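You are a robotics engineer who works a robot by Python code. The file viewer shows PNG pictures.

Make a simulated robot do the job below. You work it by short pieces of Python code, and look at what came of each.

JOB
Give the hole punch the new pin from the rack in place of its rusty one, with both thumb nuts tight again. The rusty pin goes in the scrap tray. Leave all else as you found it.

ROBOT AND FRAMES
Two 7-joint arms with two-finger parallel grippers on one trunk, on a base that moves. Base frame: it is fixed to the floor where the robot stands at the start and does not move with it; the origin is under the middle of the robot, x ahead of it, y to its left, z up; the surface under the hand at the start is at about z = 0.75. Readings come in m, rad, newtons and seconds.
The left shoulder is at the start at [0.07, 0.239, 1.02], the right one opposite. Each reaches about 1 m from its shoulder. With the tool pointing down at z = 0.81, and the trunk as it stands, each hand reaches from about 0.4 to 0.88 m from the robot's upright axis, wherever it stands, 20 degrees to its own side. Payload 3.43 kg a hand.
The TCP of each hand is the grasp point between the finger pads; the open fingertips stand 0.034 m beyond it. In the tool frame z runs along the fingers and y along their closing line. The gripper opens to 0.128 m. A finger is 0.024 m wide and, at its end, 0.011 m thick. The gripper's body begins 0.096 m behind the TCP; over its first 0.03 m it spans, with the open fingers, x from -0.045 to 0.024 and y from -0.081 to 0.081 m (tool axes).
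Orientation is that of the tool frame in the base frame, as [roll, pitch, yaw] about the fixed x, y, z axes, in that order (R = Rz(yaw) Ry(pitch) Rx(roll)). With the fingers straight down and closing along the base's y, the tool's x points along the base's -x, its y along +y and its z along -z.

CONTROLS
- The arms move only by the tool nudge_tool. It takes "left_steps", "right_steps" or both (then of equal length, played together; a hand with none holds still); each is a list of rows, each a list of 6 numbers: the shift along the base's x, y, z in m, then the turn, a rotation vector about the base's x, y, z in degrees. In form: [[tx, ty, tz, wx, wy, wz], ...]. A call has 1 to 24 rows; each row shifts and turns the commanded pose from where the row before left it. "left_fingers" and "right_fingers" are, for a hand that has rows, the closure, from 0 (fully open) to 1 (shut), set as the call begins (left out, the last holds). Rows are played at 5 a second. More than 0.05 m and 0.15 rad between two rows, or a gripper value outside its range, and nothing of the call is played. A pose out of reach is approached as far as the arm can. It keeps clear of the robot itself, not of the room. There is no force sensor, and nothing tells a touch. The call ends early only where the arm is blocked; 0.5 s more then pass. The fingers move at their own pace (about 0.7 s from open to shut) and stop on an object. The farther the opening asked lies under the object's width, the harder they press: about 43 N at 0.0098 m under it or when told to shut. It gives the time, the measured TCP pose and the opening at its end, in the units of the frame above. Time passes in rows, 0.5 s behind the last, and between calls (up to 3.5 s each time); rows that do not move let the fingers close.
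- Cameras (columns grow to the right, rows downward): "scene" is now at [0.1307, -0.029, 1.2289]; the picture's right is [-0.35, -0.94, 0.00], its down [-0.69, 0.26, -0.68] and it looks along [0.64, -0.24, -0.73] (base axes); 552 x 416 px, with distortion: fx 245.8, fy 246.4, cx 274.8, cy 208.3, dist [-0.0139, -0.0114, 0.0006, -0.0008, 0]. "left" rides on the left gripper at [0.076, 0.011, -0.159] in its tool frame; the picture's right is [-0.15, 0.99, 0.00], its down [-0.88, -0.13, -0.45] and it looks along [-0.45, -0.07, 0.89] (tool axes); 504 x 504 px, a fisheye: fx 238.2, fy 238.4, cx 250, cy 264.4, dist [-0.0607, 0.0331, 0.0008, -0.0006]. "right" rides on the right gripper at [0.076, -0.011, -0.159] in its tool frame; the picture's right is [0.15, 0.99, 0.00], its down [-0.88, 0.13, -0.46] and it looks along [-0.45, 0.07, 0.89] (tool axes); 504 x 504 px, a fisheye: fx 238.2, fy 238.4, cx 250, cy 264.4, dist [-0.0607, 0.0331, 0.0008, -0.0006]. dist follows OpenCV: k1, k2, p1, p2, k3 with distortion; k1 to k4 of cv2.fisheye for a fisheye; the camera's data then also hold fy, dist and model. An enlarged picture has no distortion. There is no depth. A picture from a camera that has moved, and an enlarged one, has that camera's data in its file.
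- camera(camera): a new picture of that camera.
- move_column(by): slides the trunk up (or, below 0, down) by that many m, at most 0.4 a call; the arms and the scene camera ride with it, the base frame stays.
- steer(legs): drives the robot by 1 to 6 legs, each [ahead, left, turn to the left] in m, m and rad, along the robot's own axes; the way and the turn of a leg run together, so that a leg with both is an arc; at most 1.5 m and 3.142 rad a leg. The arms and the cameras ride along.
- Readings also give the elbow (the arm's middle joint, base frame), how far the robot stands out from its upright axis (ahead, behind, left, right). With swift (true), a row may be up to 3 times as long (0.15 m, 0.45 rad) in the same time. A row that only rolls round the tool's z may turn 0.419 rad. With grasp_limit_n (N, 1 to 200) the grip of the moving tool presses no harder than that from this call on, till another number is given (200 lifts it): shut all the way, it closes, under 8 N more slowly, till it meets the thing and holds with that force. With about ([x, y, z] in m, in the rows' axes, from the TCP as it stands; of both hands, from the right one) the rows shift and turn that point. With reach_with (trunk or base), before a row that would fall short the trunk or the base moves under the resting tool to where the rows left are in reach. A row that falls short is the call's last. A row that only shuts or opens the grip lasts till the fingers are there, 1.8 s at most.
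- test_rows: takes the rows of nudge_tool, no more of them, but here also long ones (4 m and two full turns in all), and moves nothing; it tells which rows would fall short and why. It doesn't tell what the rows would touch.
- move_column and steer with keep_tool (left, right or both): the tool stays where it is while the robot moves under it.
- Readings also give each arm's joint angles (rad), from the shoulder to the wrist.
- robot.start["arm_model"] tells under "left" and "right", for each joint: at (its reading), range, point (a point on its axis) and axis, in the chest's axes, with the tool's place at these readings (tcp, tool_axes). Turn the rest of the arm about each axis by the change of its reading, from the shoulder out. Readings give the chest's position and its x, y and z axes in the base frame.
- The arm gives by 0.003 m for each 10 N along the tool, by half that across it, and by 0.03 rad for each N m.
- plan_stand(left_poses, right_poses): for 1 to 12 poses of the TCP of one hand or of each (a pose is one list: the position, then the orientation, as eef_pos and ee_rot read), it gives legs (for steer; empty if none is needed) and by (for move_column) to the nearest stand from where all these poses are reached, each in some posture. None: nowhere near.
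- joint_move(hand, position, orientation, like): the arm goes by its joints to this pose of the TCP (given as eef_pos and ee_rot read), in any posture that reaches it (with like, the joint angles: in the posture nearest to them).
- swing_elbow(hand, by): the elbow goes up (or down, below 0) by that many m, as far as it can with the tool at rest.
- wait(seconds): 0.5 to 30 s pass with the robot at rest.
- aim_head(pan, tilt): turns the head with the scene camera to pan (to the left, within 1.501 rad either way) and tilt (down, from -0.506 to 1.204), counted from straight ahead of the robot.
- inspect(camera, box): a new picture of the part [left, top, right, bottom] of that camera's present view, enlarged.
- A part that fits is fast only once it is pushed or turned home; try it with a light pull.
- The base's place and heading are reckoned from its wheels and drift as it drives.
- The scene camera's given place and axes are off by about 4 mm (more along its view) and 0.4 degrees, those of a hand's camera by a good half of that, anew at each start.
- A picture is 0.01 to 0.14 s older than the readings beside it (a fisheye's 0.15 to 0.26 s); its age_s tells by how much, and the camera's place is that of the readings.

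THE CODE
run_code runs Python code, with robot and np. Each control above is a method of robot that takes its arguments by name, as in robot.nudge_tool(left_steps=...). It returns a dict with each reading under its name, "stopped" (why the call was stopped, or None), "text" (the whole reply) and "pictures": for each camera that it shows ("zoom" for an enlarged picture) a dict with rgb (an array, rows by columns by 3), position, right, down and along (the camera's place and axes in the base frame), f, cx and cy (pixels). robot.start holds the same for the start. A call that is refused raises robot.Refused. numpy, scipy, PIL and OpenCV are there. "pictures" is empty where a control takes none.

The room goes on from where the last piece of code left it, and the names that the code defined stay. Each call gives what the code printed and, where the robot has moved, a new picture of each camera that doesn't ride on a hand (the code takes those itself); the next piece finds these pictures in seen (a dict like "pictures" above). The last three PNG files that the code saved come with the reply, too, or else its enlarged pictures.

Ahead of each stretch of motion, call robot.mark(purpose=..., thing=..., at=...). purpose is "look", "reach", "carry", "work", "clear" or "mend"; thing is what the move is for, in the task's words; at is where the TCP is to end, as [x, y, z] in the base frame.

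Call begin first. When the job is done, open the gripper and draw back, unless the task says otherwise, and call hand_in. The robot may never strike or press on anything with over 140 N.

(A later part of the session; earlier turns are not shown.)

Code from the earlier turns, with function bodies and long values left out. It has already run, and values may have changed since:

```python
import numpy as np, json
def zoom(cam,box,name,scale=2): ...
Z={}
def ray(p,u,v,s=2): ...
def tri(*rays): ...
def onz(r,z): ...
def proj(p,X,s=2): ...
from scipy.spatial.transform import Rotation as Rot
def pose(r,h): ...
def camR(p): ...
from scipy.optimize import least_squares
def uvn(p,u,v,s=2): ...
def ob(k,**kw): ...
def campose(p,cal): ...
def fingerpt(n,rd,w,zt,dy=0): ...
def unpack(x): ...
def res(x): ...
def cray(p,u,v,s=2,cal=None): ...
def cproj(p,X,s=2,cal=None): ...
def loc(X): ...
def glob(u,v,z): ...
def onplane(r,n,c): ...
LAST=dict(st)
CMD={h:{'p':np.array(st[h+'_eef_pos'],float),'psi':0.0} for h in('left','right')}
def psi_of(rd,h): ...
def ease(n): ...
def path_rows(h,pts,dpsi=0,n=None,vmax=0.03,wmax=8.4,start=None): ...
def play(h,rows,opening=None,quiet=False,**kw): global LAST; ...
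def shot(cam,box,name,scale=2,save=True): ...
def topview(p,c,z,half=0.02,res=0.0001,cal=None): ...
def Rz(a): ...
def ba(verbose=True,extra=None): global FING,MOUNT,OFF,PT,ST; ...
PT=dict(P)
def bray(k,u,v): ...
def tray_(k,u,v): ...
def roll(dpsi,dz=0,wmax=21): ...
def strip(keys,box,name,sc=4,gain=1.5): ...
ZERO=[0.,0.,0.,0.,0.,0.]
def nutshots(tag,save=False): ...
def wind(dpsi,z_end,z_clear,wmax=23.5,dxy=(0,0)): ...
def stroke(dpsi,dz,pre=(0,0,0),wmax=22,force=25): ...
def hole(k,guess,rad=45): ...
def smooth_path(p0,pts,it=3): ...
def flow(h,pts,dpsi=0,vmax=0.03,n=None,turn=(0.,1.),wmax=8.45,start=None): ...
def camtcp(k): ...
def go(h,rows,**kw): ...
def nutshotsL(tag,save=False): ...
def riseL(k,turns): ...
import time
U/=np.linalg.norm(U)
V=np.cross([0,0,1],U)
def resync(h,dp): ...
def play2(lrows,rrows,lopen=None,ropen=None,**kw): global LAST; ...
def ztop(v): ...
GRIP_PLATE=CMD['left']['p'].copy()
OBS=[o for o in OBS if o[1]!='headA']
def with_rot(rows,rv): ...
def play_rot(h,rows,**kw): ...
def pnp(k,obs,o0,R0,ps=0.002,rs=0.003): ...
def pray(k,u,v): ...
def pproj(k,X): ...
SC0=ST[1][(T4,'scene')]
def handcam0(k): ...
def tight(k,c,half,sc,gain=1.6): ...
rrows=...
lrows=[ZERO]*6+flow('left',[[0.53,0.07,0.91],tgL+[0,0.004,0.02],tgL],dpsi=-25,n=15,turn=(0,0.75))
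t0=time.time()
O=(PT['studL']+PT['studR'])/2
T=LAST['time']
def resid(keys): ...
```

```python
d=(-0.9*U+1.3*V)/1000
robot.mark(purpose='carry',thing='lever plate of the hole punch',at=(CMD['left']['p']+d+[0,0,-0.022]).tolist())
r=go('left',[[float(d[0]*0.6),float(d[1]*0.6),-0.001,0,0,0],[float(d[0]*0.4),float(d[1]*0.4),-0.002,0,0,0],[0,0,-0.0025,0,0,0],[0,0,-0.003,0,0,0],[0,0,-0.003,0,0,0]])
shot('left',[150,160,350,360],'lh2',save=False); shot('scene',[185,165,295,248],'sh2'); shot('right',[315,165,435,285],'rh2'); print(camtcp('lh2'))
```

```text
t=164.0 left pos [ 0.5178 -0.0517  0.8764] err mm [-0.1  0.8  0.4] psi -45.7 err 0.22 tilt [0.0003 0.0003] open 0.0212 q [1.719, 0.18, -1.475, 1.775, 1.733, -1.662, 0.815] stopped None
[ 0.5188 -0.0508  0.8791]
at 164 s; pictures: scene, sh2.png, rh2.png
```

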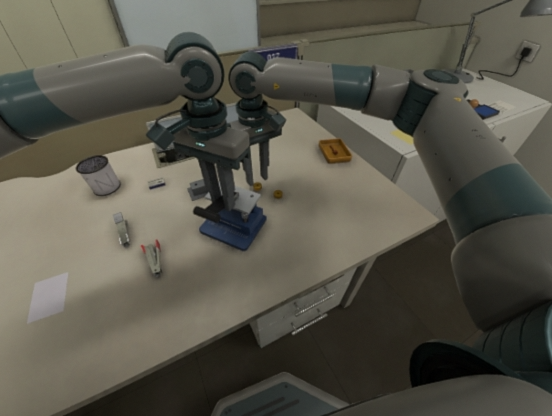

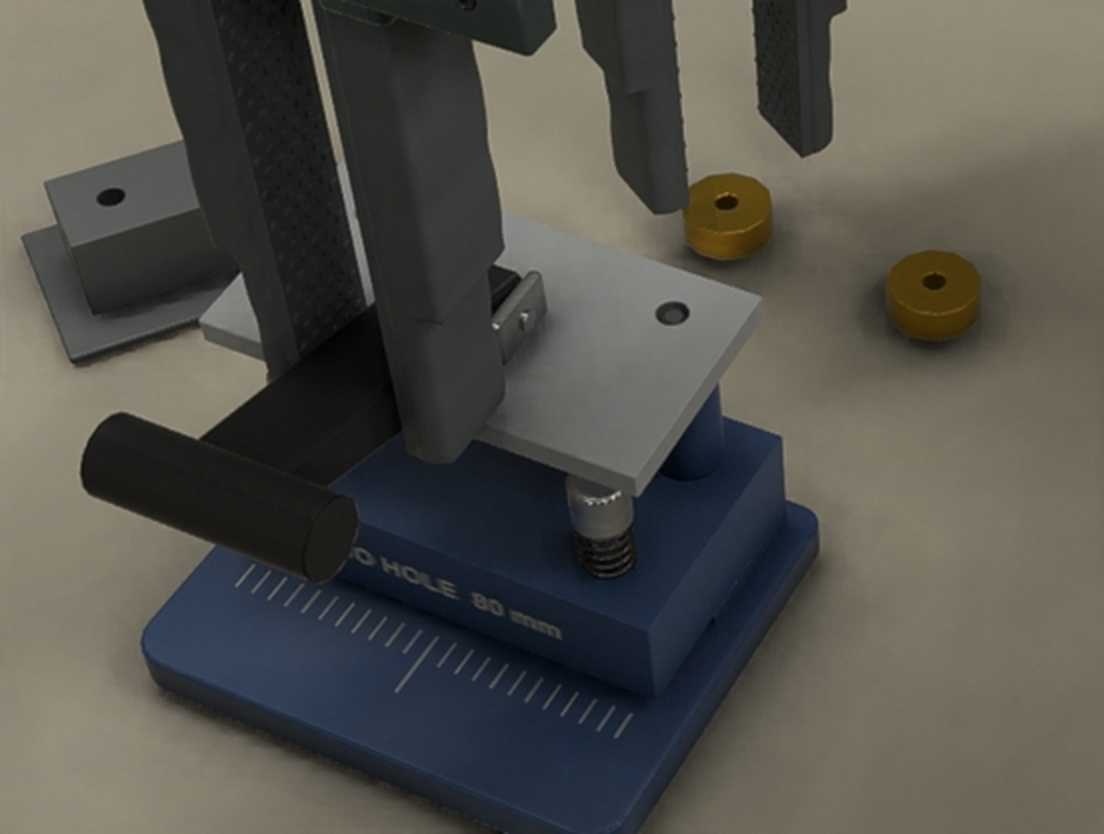

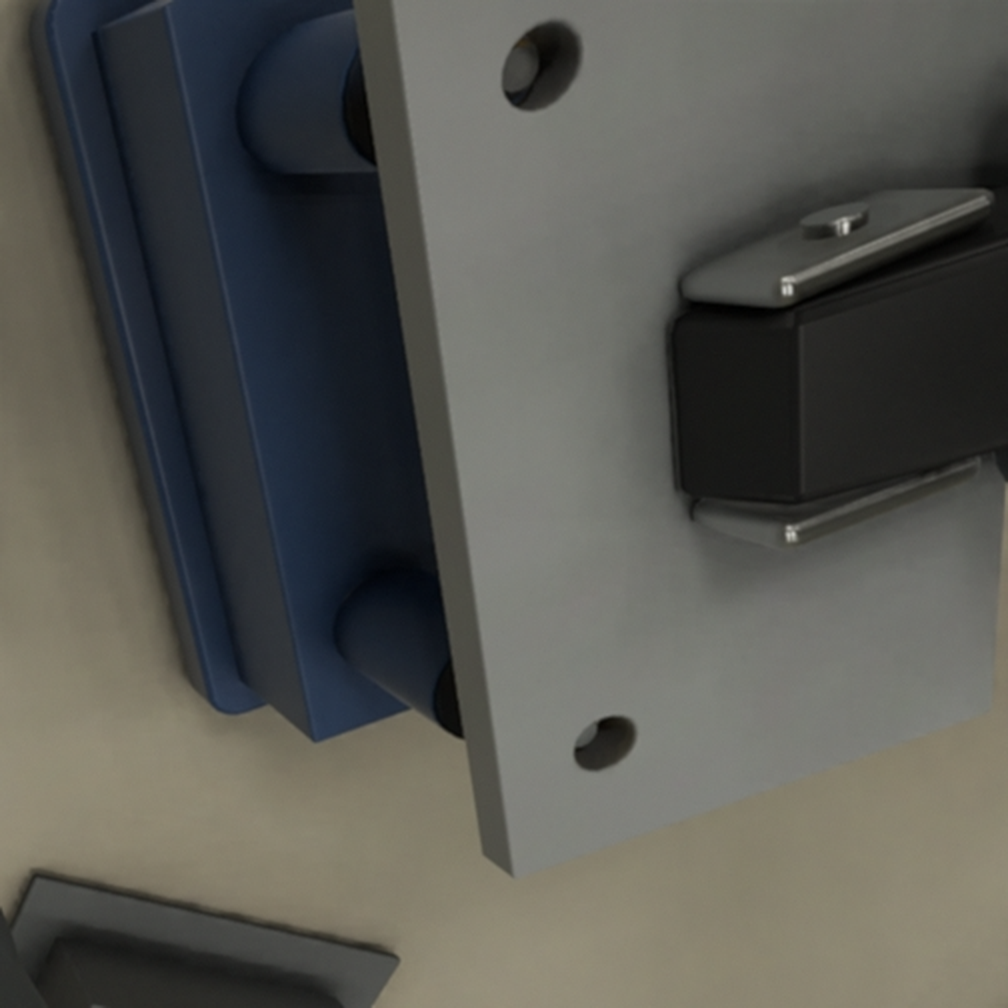

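```python
print(LAST['time'],CMD,GRIP_PLATE)
dz=float(GRIP_PLATE[2]-CMD['left']['p'][2]-0.0005); print(dz)
assert -0.013<dz<-0.008
r=go('left',[[0,0,dz*f,0,0,0] for f in(0.3,0.35,0.22,0.13)])
robot.mark(purpose='clear',thing='lever plate of the hole punch',at=[0.58,0.2,0.93])
r=play('left',[ZERO],opening=0.042)
shot('left',[150,160,350,360],'lh3',save=False); shot('scene',[185,165,295,248],'sh3'); shot('right',[315,165,435,285],'rh3'); shot('right',[200,190,290,280],'i1'); print(camtcp('lh3'),camtcp('i1'))
```

```text
164.0 {'left': {'p': array([ 0.5179, -0.0525,  0.876 ]), 'psi': np.float64(-45.692210110545815)}, 'right': {'p': array([ 0.6392, -0.162 ,  0.815 ]), 'psi': np.float64(12.699999999999996)}} [ 0.519  -0.0524  0.8655]
-0.011000000000000065
t=165.2 left pos [ 0.5171 -0.0514  0.8655] err mm [-0.8  1.1  0.5] psi -45.7 err 0.05 tilt [-0.0004 -0.0018] open 0.0212 q [1.702, 0.183, -1.485, 1.784, 1.716, -1.649, 0.815] stopped None
t=165.7 left pos [ 0.5168 -0.0511  0.8667] err mm [-1.1  1.4  1.7] psi -45.7 err 0.05 tilt [-0.0004 -0.0018] open 0.0418 q [1.7, 0.182, -1.485, 1.78, 1.716, -1.649, 0.813] stopped None
[ 0.5177 -0.0497  0.8661] [ 0.6385 -0.1635  0.8149]
at 166 s; pictures: scene, sh3.png, rh3.png, i1.png
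```

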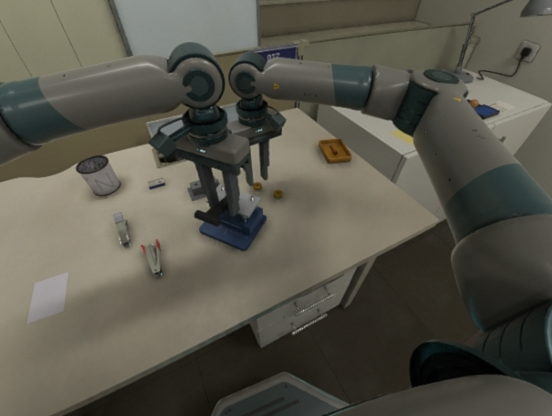

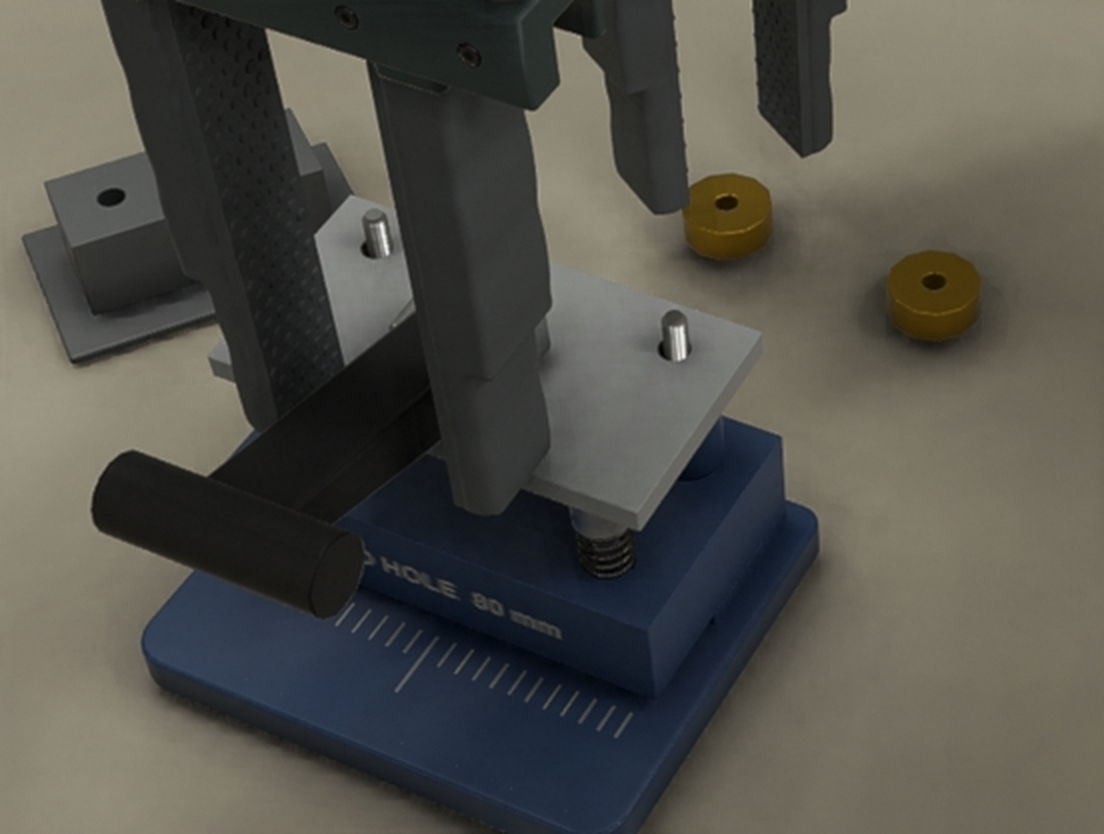

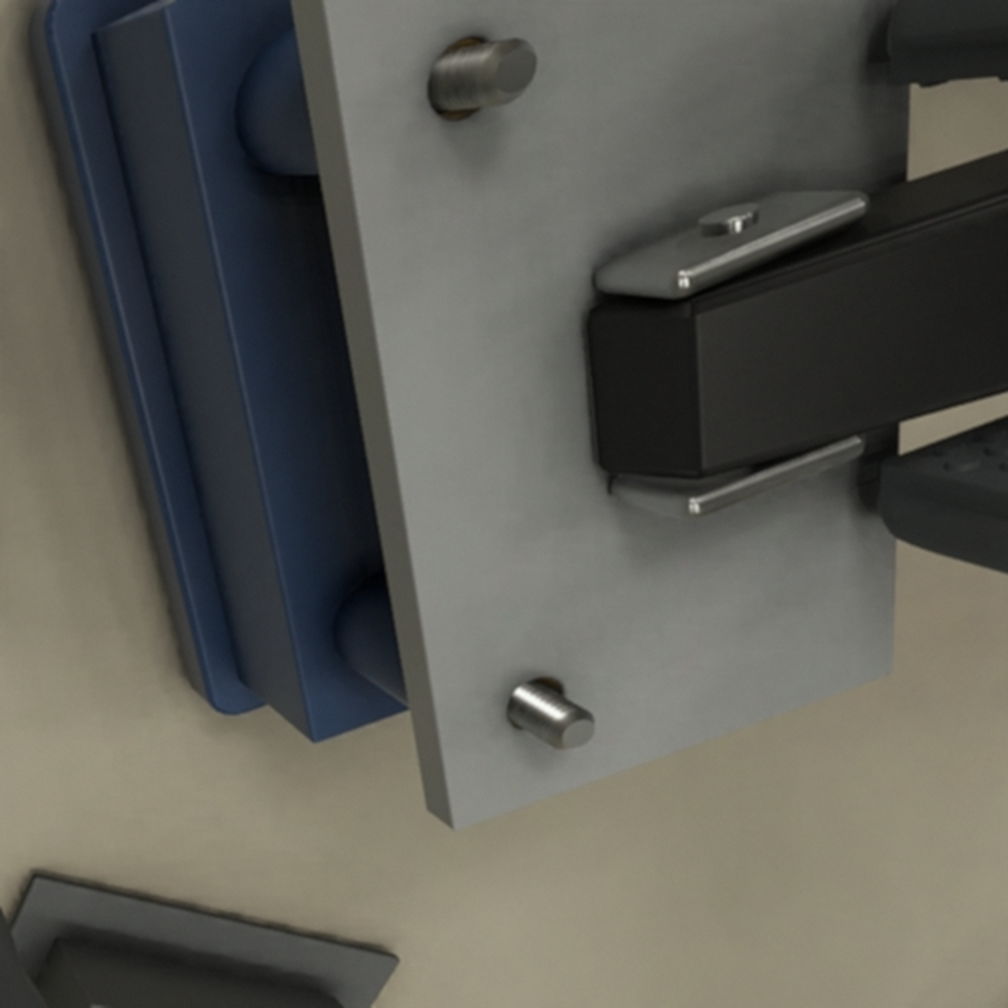

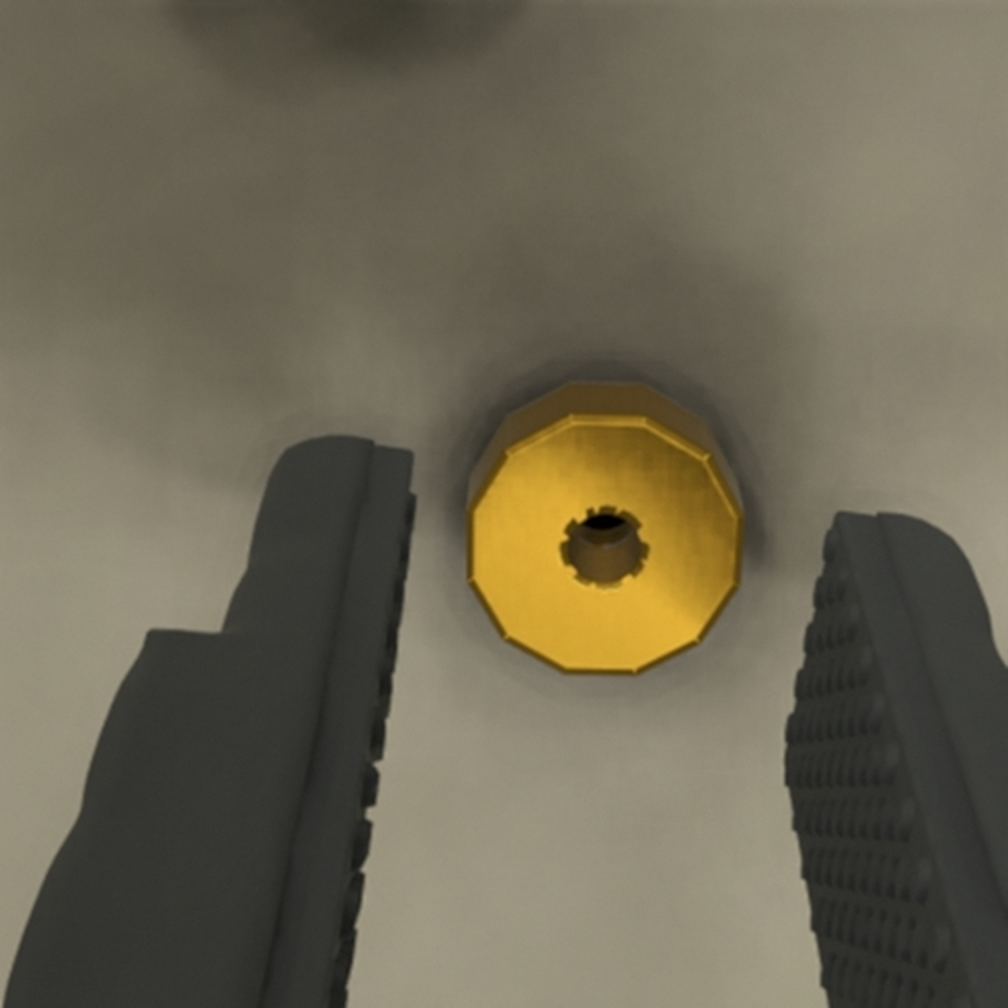

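```python
X=onz(tray_('i1',605,548),0.051); print(X); t,R=pose(LAST,'right'); d=R@np.array([X[0],X[1],0])
tgR=CMD['right']['p']+[d[0],d[1],-0.025]
cl=CMD['left']['p'].copy(); REST_L=np.array([0.608,0.185,0.935])
lrows=flow('left',[cl+[0,0,0.065],[0.55,0.04,0.94],REST_L],dpsi=-CMD['left']['psi'],n=15,turn=(0.3,1))
rrows=flow('right',[tgR+[0,0,0.012],tgR],n=6)
print((cl+np.cumsum(np.array(lrows)[:,:3],0)).round(3)[:8])
robot.mark(purpose='reach',thing='left thumb nut',at=tgR.tolist())
r=play2(lrows,rrows,lopen=0.128,ropen=0.031) if False else play2(lrows,rrows,ropen=0.031)
shot('right',[200,205,290,295],'i2'); shot('scene',[195,150,305,233],'si2'); shot('left',[30,190,120,280],'li2'); print(camtcp('i2'))
print(onz(tray_('i2',607,470),0.026))
```

```text
[-0.0007  0.0004  0.051 ]
[[ 0.518 -0.052  0.868]
 [ 0.518 -0.052  0.878]
 [ 0.518 -0.052  0.894]
 [ 0.52  -0.048  0.915]
 [ 0.526 -0.029  0.93 ]
 [ 0.536 -0.002  0.936]
 [ 0.546  0.028  0.938]
 [ 0.557  0.058  0.938]]
t=170.0 left pos [0.6068 0.1866 0.9359] err mm [-1.2  1.6  0.9] psi -0.0 err -0.03 tilt [-0.002   0.0006] open 0.0418 q [1.806, 0.627, -1.491, 1.698, 1.789, -1.759, 1.098] stopped None
t=170.0 right pos [ 0.6392 -0.1605  0.7899] err mm [-0.5  1.  -0.1] psi 12.7 err -0.63 tilt [-0.0034 -0.0034] open 0.0306 q [1.574, 0.569, -1.541, 1.651, -1.569, 1.602, -2.272] stopped None
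[ 0.6391 -0.1626  0.7892]
[ 0.0005 -0.      0.026 ]
at 170 s; pictures: scene, i2.png, si2.png, li2.png
```

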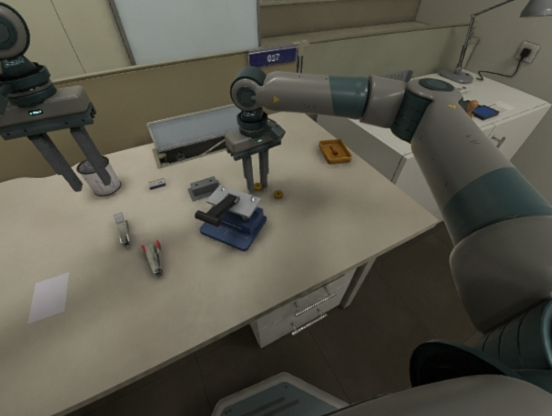

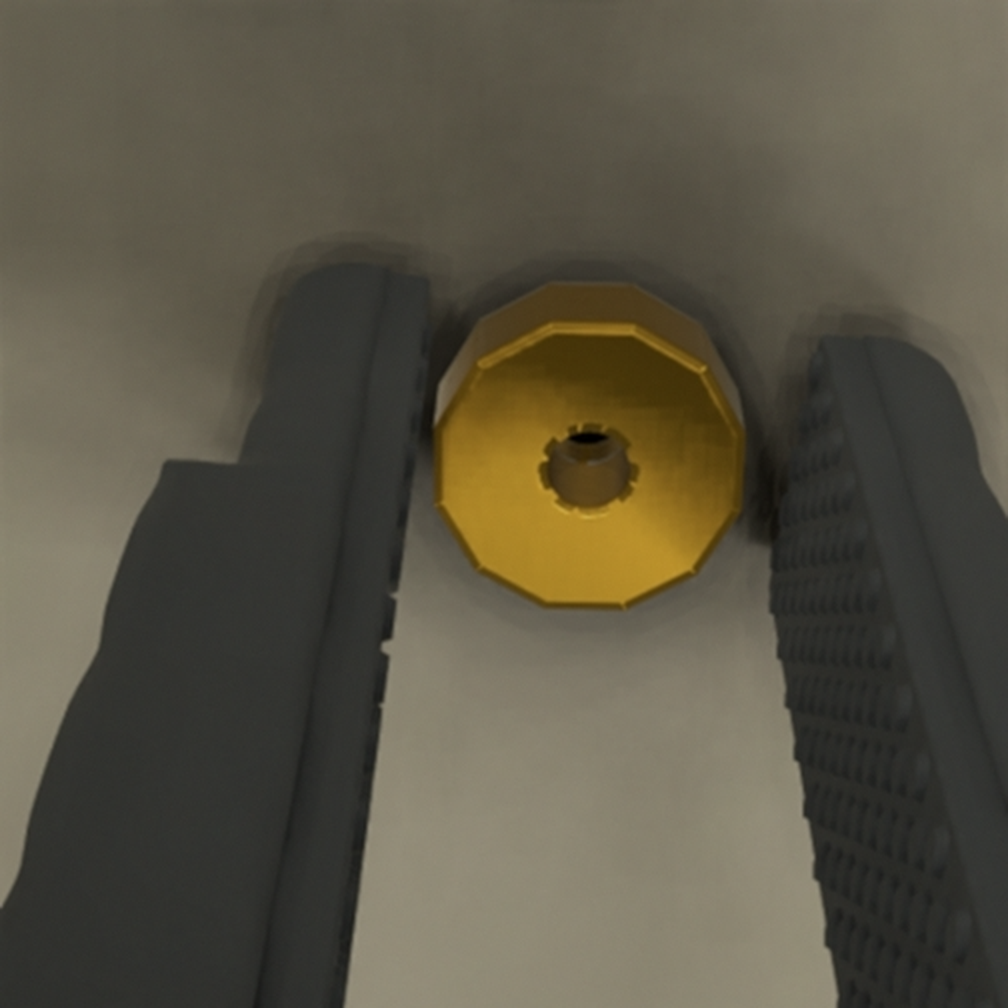

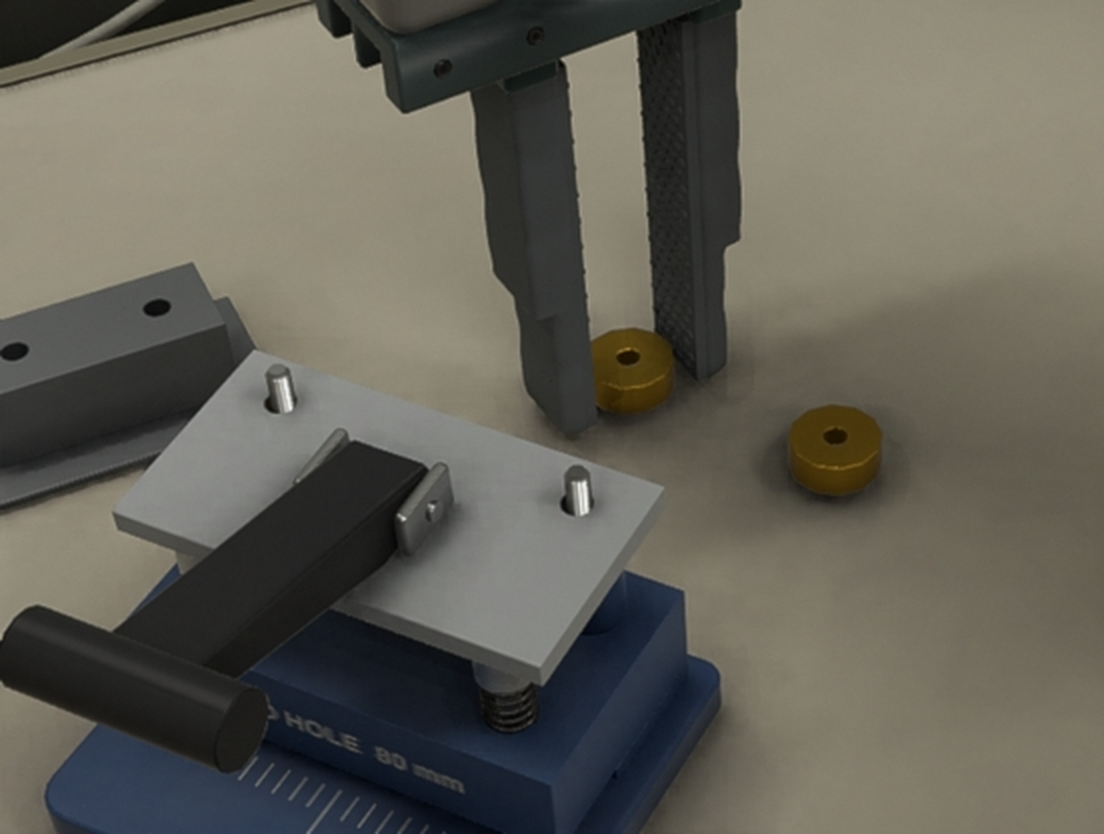

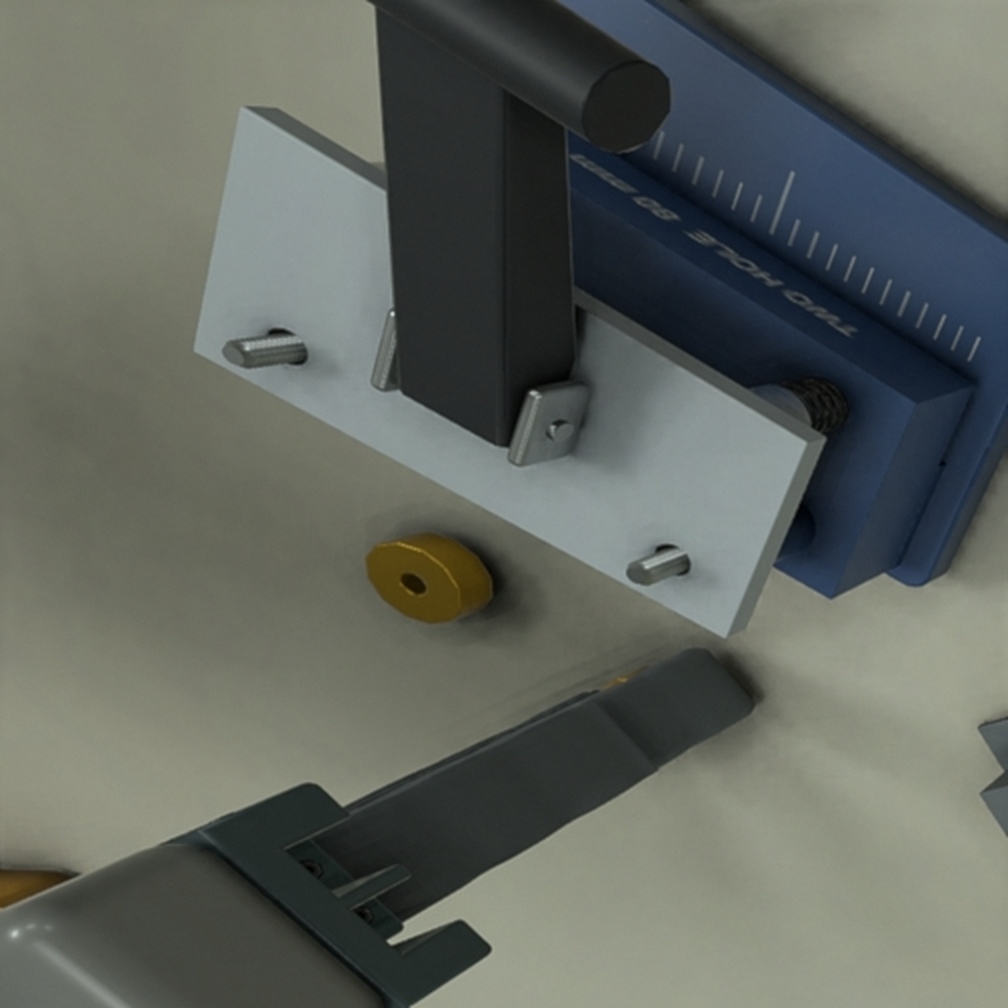

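```python
r=play('right',[ZERO],opening=0.0,grasp_limit_n=25)
shot('right',[200,205,290,295],'i3',save=False)
c=CMD['right']['p'].copy(); SL=PT['studL'].copy()
tg=np.array([SL[0]+0.0003,SL[1]+0.0002,0.8825])
rows=flow('right',[c+[0,0,0.075],[0.615,-0.118,0.90],[tg[0]+0.002,tg[1]-0.004,0.90],tg],dpsi=45,n=14,turn=(0.25,0.95))
print(np.array([loc(q-[0,0,0.0395]) for q in c+np.cumsum(np.array(rows)[:,:3],0)]).round(0))
robot.mark(purpose='carry',thing='left thumb nut',at=[float(tg[0]),float(tg[1]),0.873])
r=go('right',rows)
shot('right',[200,205,290,295],'j1'); shot('scene',[180,160,272,229],'sj1'); shot('left',[30,190,120,280],'lj1'); print(camtcp('j1'))
```

```text
t=171.2 right pos [ 0.6393 -0.1603  0.79  ] err mm [-0.4  1.2  0. ] psi 12.7 err -0.46 tilt [ 0.0029 -0.0041] open 0.0233 q [1.574, 0.567, -1.543, 1.653, -1.574, 1.602, -2.271] stopped None
[[  11. -112.    3.]
 [  11. -112.   10.]
 [  11. -112.   23.]
 [  11. -112.   39.]
 [  11. -110.   58.]
 [  13. -102.   78.]
 [  18.  -87.   94.]
 [  23.  -67.  104.]
 [  28.  -47.  109.]
 [  33.  -28.  110.]
 [  37.  -13.  109.]
 [  39.   -3.  102.]
 [  40.   -1.   95.]
 [  40.   -0.   93.]]
t=174.4 right pos [ 0.5832 -0.0609  0.8824] err mm [ 0.5 -0.  -0.1] psi 57.7 err -0.26 tilt [0.0024 0.0008] open 0.0233 q [1.686, 0.403, -1.447, 1.738, -1.445, 1.717, -2.794] stopped None
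[ 0.5831 -0.06    0.8826]
at 174 s; pictures: scene, j1.png, sj1.png, lj1.png
```

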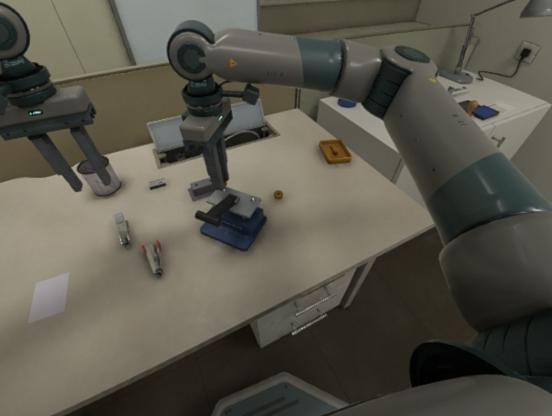

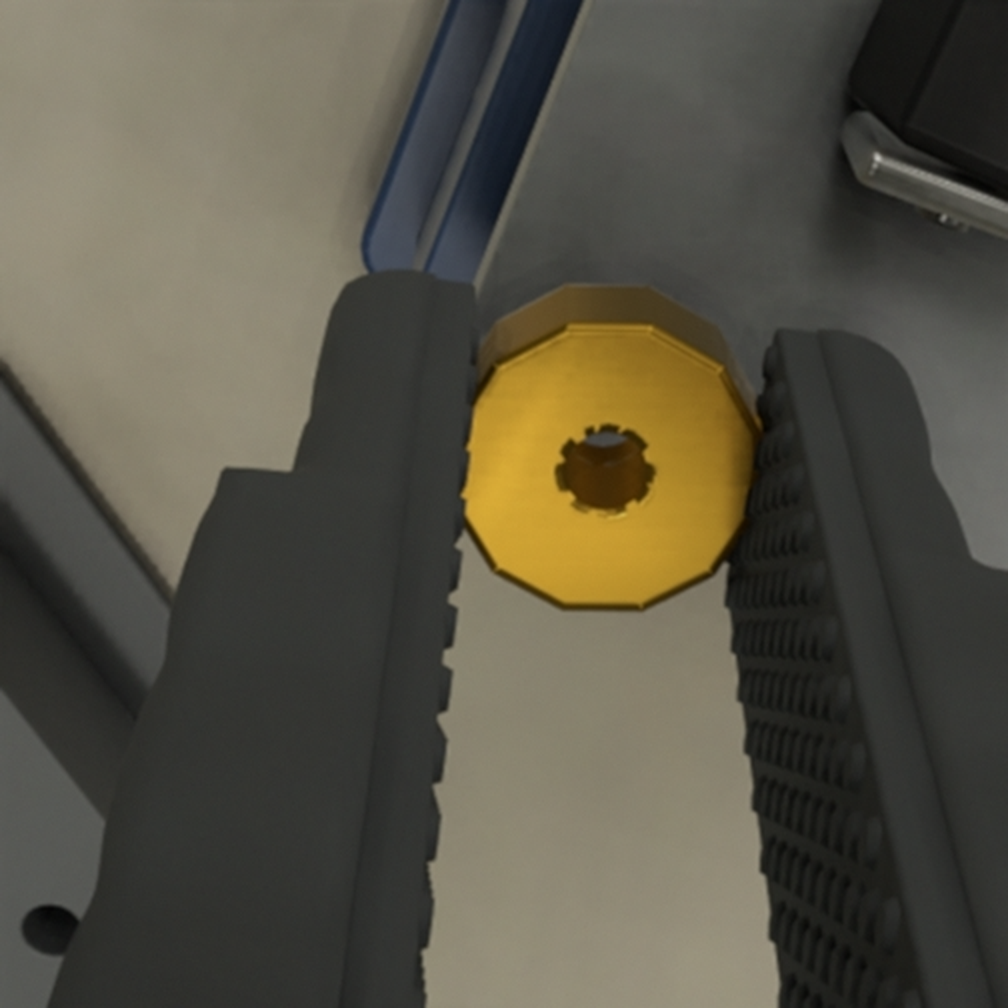

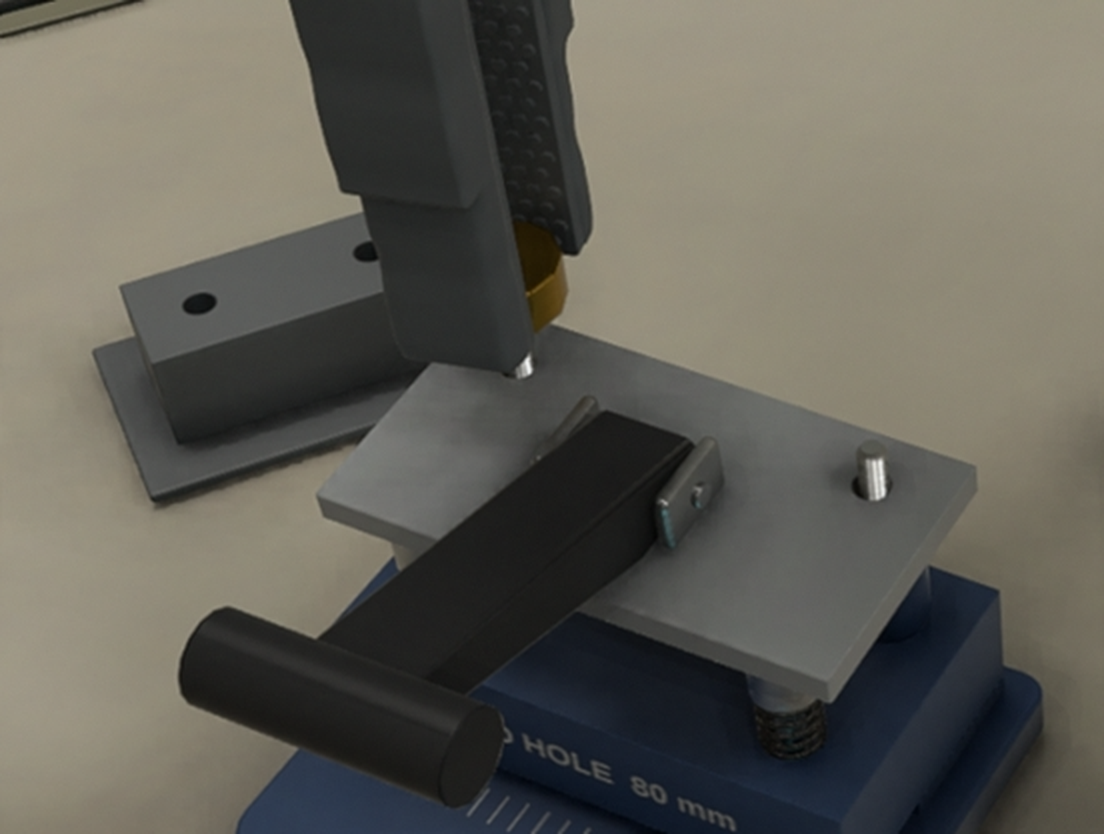

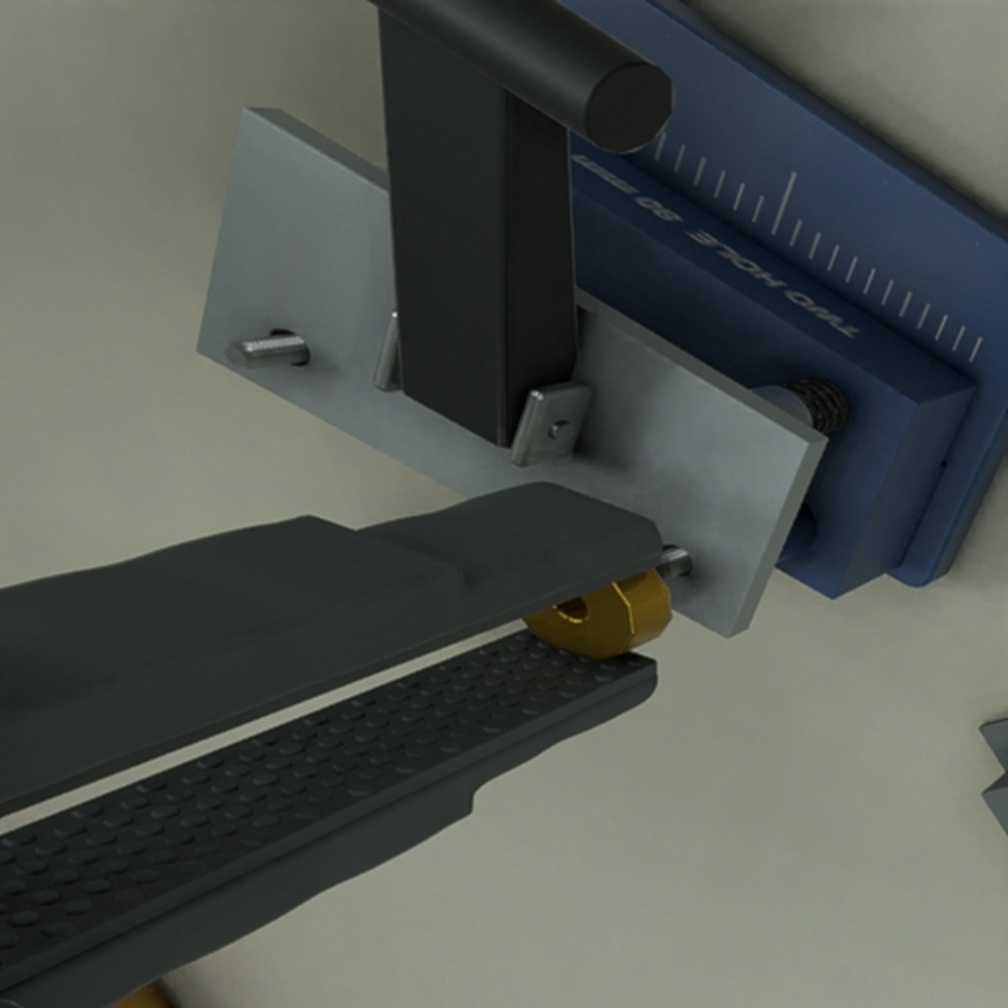

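```python
shot('right',[175,110,375,310],'j1w')
shot('left',[70,230,105,265],'lj1z')
for k in('j1','j1w'):
    Z[k]['pose']=handcam0(k); print(k,{n:pproj(k,PT[n]).round(0) for n in('rackH','studR','blBR','qBR','qFR','qFL','blFL','parkR')})
```

```text
j1 {'rackH': array([-149.,  697.]), 'studR': array([1025., -562.]), 'blBR': array([ 879., -862.]), 'qBR': array([ 946., -851.]), 'qFR': array([1620., -525.]), 'qFL': array([990., 659.]), 'blFL': array([975., 540.]), 'parkR': array([ -112., -1257.])}
j1w {'rackH': array([108., 818.]), 'studR': array([519., 377.]), 'blBR': array([468., 272.]), 'qBR': array([491., 276.]), 'qFR': array([727., 390.]), 'qFL': array([506., 805.]), 'blFL': array([501., 763.]), 'parkR': array([121., 134.])}
at 174 s; pictures: j1w.png, lj1z.png
```

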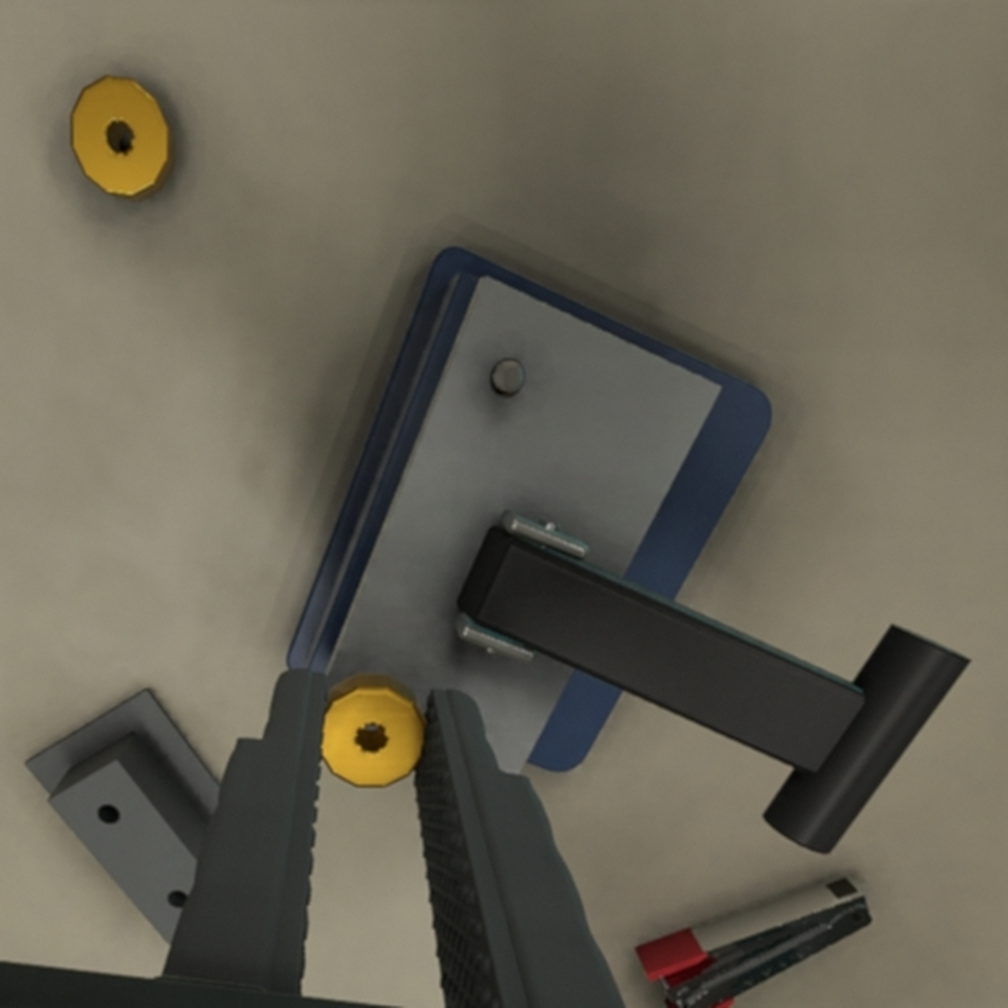

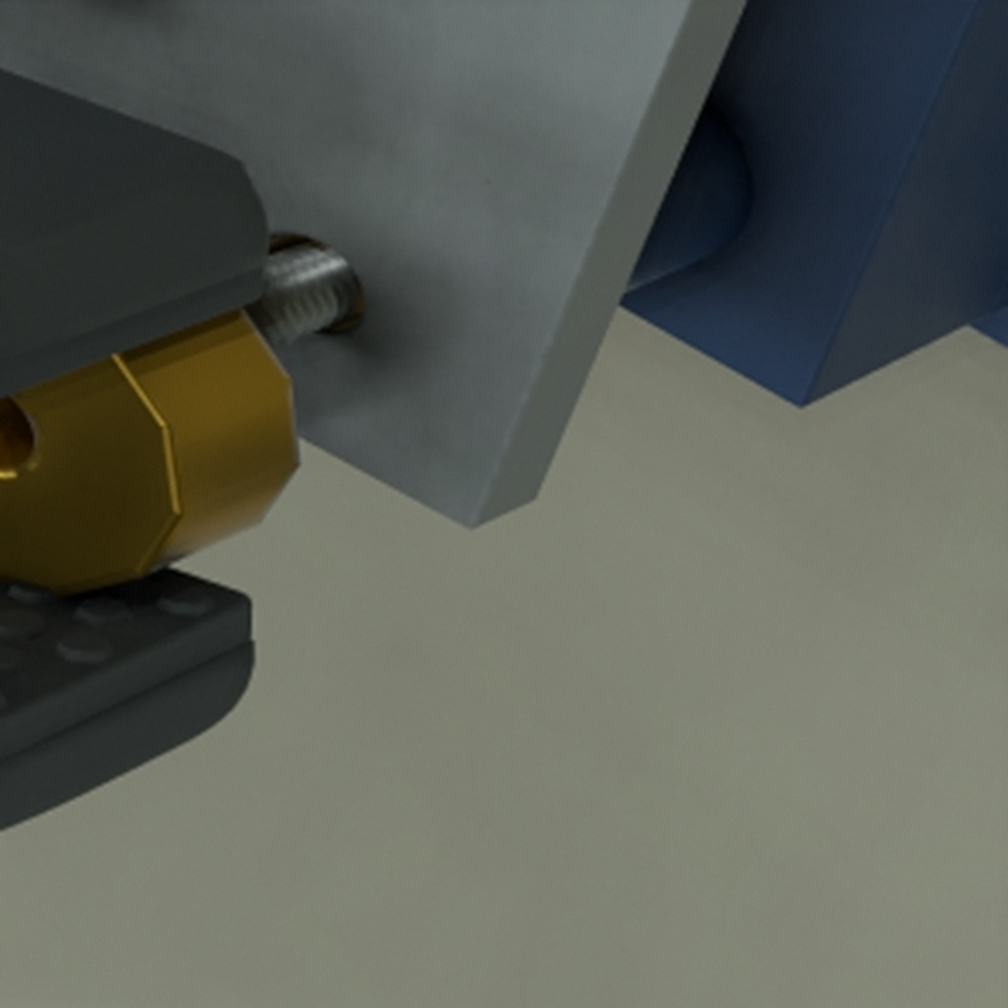

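```python
shot('right',[240,125,330,215],'j1z')
p=Z['j1z']; p['pose']=handcam0('j1z'); print({n:pproj('j1z',PT[n]).round(0) for n in('studR','blBR','qBR','qFR')})
```

```text
{'studR': array([504., 470.]), 'blBR': array([390., 235.]), 'qBR': array([443., 244.]), 'qFR': array([969., 498.])}
at 174 s; pictures: j1z.png
```

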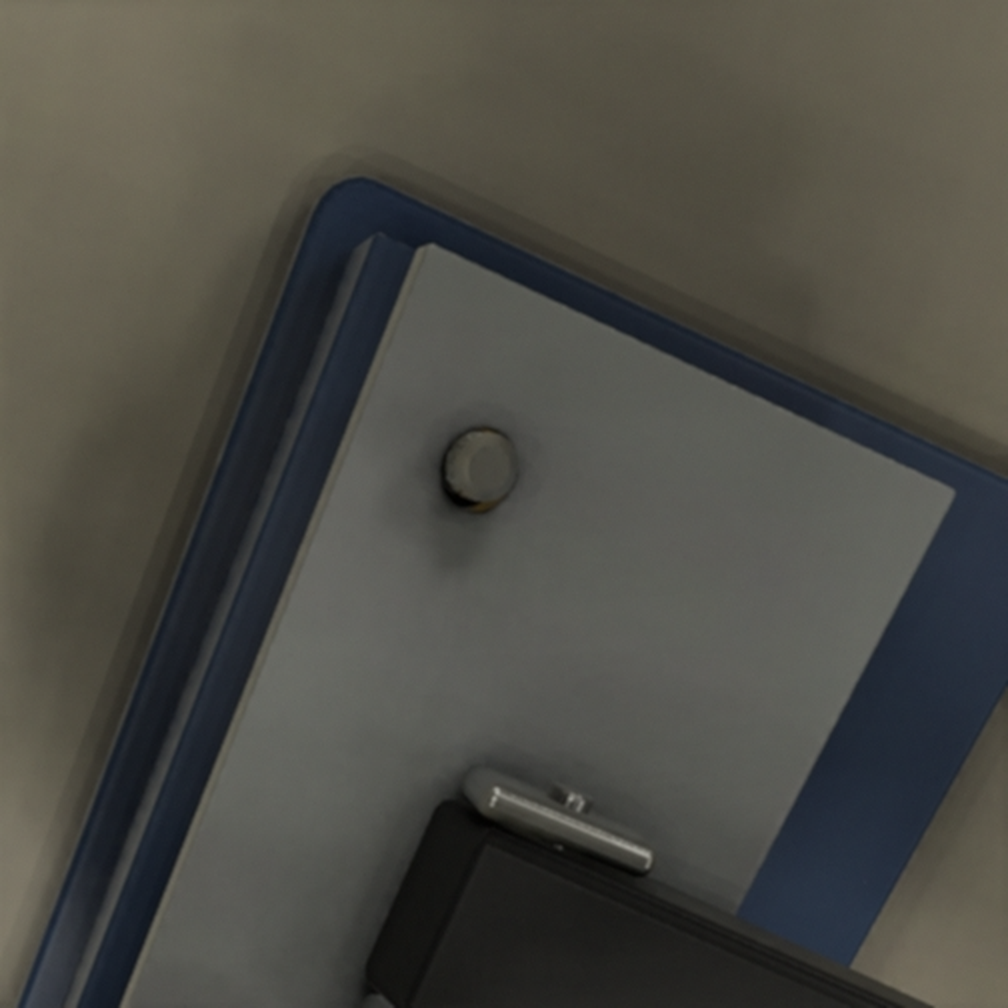

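```python
def local_solve(obs,free,verbose=True):
    """obs: (picture, point, u, v, sigma) of one station; points in 'free' are solved, the others are known"""
    rd=Z[obs[0][0]]['rd']; rv=lambda v:Rot.from_rotvec(v).as_matrix()
    base={}
    for h in('left','right'):
        t,R=pose(rd,h); ks=[o[0] for o in obs if Z[o[0]]['cam']==h]
        if ks: t=(t+camtcp(ks[0]))/2
        base[h]=(t,R)
    fn=list(free); sgn={'p':1,'m':-1}
    def state(x):
        S={h:(base[h][0]+x[i:i+3],rv(x[i+3:i+6])@base[h][1]) for h,i in(('left',0),('right',6))}
        C={h:(S[h][0]+S[h][1]@MOUNT[h][0],S[h][1]@MOUNT[h][1]) for h in S}
        C['scene']=(SC0[0]+x[12:15],rv(x[15:18])@SC0[1]); return S,C
    def f(x):
        S,C=state(x); r=[]
        for k,n,u,v,sg in obs:
            p=Z[k]; o,Rc=C[p['cam']]
            if n[0]=='F': t,R=S['right']; X=t+R@np.array([sgn[n[3]]*FING[0]/2,sgn[n[4]]*(rd['right_opening']/2+FING[2]),FING[1]])
            elif n in fn: i=18+3*fn.index(n); X=x[i:i+3]
            else: X=PT[n]
            q=Rc.T@(X-o); r+=list((q[:2]/q[2]-uvn(p,u,v))*p['f']*2/sg)
        return np.r_[r,x[:18]/np.array(([.001]*3+[.0015]*3)*2+[.001]*3+[.002]*3)]
    x0=np.r_[np.zeros(18),np.ravel([free[n] for n in fn])]
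    s=least_squares(f,x0,x_scale=0.001,loss='soft_l1',f_scale=2); S,C=state(s.x)
    for k,*_ in obs: Z[k]['pose']=C[Z[k]['cam']]
    rr=f(s.x)[:2*len(obs)].reshape(-1,2)
    if verbose: print('rms',np.sqrt((rr**2).mean()).round(2),[(o[0],o[1],e.round(1).tolist()) for o,e in zip(obs,rr) if np.abs(e).max()>1.8])
    return S,{n:s.x[18+3*i:21+3*i] for i,n in enumerate(fn)}
def L(k,**kw): return [(k,n,uv[0],uv[1],uv[2] if len(uv)>2 else 2.0) for n,uv in kw.items()]
obs=L('j1',nut=(605,470))+L('j1w',parkR=(120,136),rackH=(108,813))+L('j1z',studR=(488,465,3),blBR=(381,234,3),rBR=(436,244),rFR=(956,492))
obs+=L('sj1',studR=(873,450),rBR=(976,466),rFR=(831,683),rFL=(318,495),blBR=(999,591),rackH=(369,252,3),Fr_pm=(575,255,3))
obs+=L('lj1',nut=(570,606,3),studR=(239,352),studL=(640,571),rBR=(197,350),rFR=(246,107),rFL=(810,442),mid0=(794,173),blFL=(919,404),blBL=(833,599),tickL=(980,338),Fr_mm=(655,661,3))
S,F=local_solve(obs,dict(nut=PT['studL']+[0,0,0.018],rBR=PT['qBR'],rFR=PT['qFR'],rFL=PT['qFL']))
t,R=S['right']; print(t,t-CMD['right']['p'],R[:2,2],'nut',F['nut'],'in tool',R.T@(F['nut']-t),'stud-nut',PT['studL']-F['nut'])
for n in('rBR','rFR','rFL'): print(n,loc(F[n]).round(1))
```

```text
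rms 0.65 [('lj1', 'studL', [-0.0, 2.2])]
[ 0.5824 -0.0599  0.8843] [-0.0003  0.001   0.0018] [0.0027 0.0005] nut [ 0.5825 -0.0601  0.8577] in tool [ 0.0002 -0.0001  0.0265] stud-nut [-0.0001 -0.001  -0.0192]
rBR [-55.4 -11.6  79.6]
rFR [-55.5  46.4  77.1]
rFL [56.1 46.6 77.4]
at 174 s; pictures: none, as the robot has not moved
```

```python
robot.mark(purpose='work',thing='left thumb nut',at=(CMD['right']['p']+[-0.0003,-0.0006,-0.0125]).tolist())
r=go('right',[[-0.0003,-0.0006,-0.002,0,0,0],[0,0,-0.003,0,0,0],[0,0,-0.003,0,0,0],[0,0,-0.0027,0,0,0],[0,0,-0.0018,0,0,0]])
def shotsL(tag,save=False):
    shot('right',[200,205,290,295],'j'+tag,save=save); shot('scene',[180,160,272,229],'sj'+tag,save=save); shot('left',[30,190,120,280],'lj'+tag,save=save)
shotsL('2'); print(camtcp('j2'))
print([(z,pproj('lj1',[0.5821,-0.0606,z]).round(1)) for z in(0.843,0.847,0.8577)])
strip(['lj1','lj2'],(500,480,760,680),'c1'); strip(['b6','j1','j2'],(420,260,800,640),'c3',sc=2.3,gain=1.1); strip(['sb6','sj2'],(340,180,680,460),'c2',sc=3.4,gain=1.4)
```

```text
t=175.6 right pos [ 0.5823 -0.0613  0.8746] err mm [-0.1  0.2  4.6] psi 57.7 err -0.31 tilt [ 0.0025 -0.0028] open 0.0233 q [1.672, 0.407, -1.454, 1.747, -1.457, 1.709, -2.791] stopped None
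[ 0.5829 -0.0622  0.8738]
[(0.843, array([624.7, 580.5])), (0.847, array([609.6, 586.5])), (0.8577, array([566.9, 603.4]))]
at 176 s; pictures: scene, c1.png, c3.png, c2.png
```

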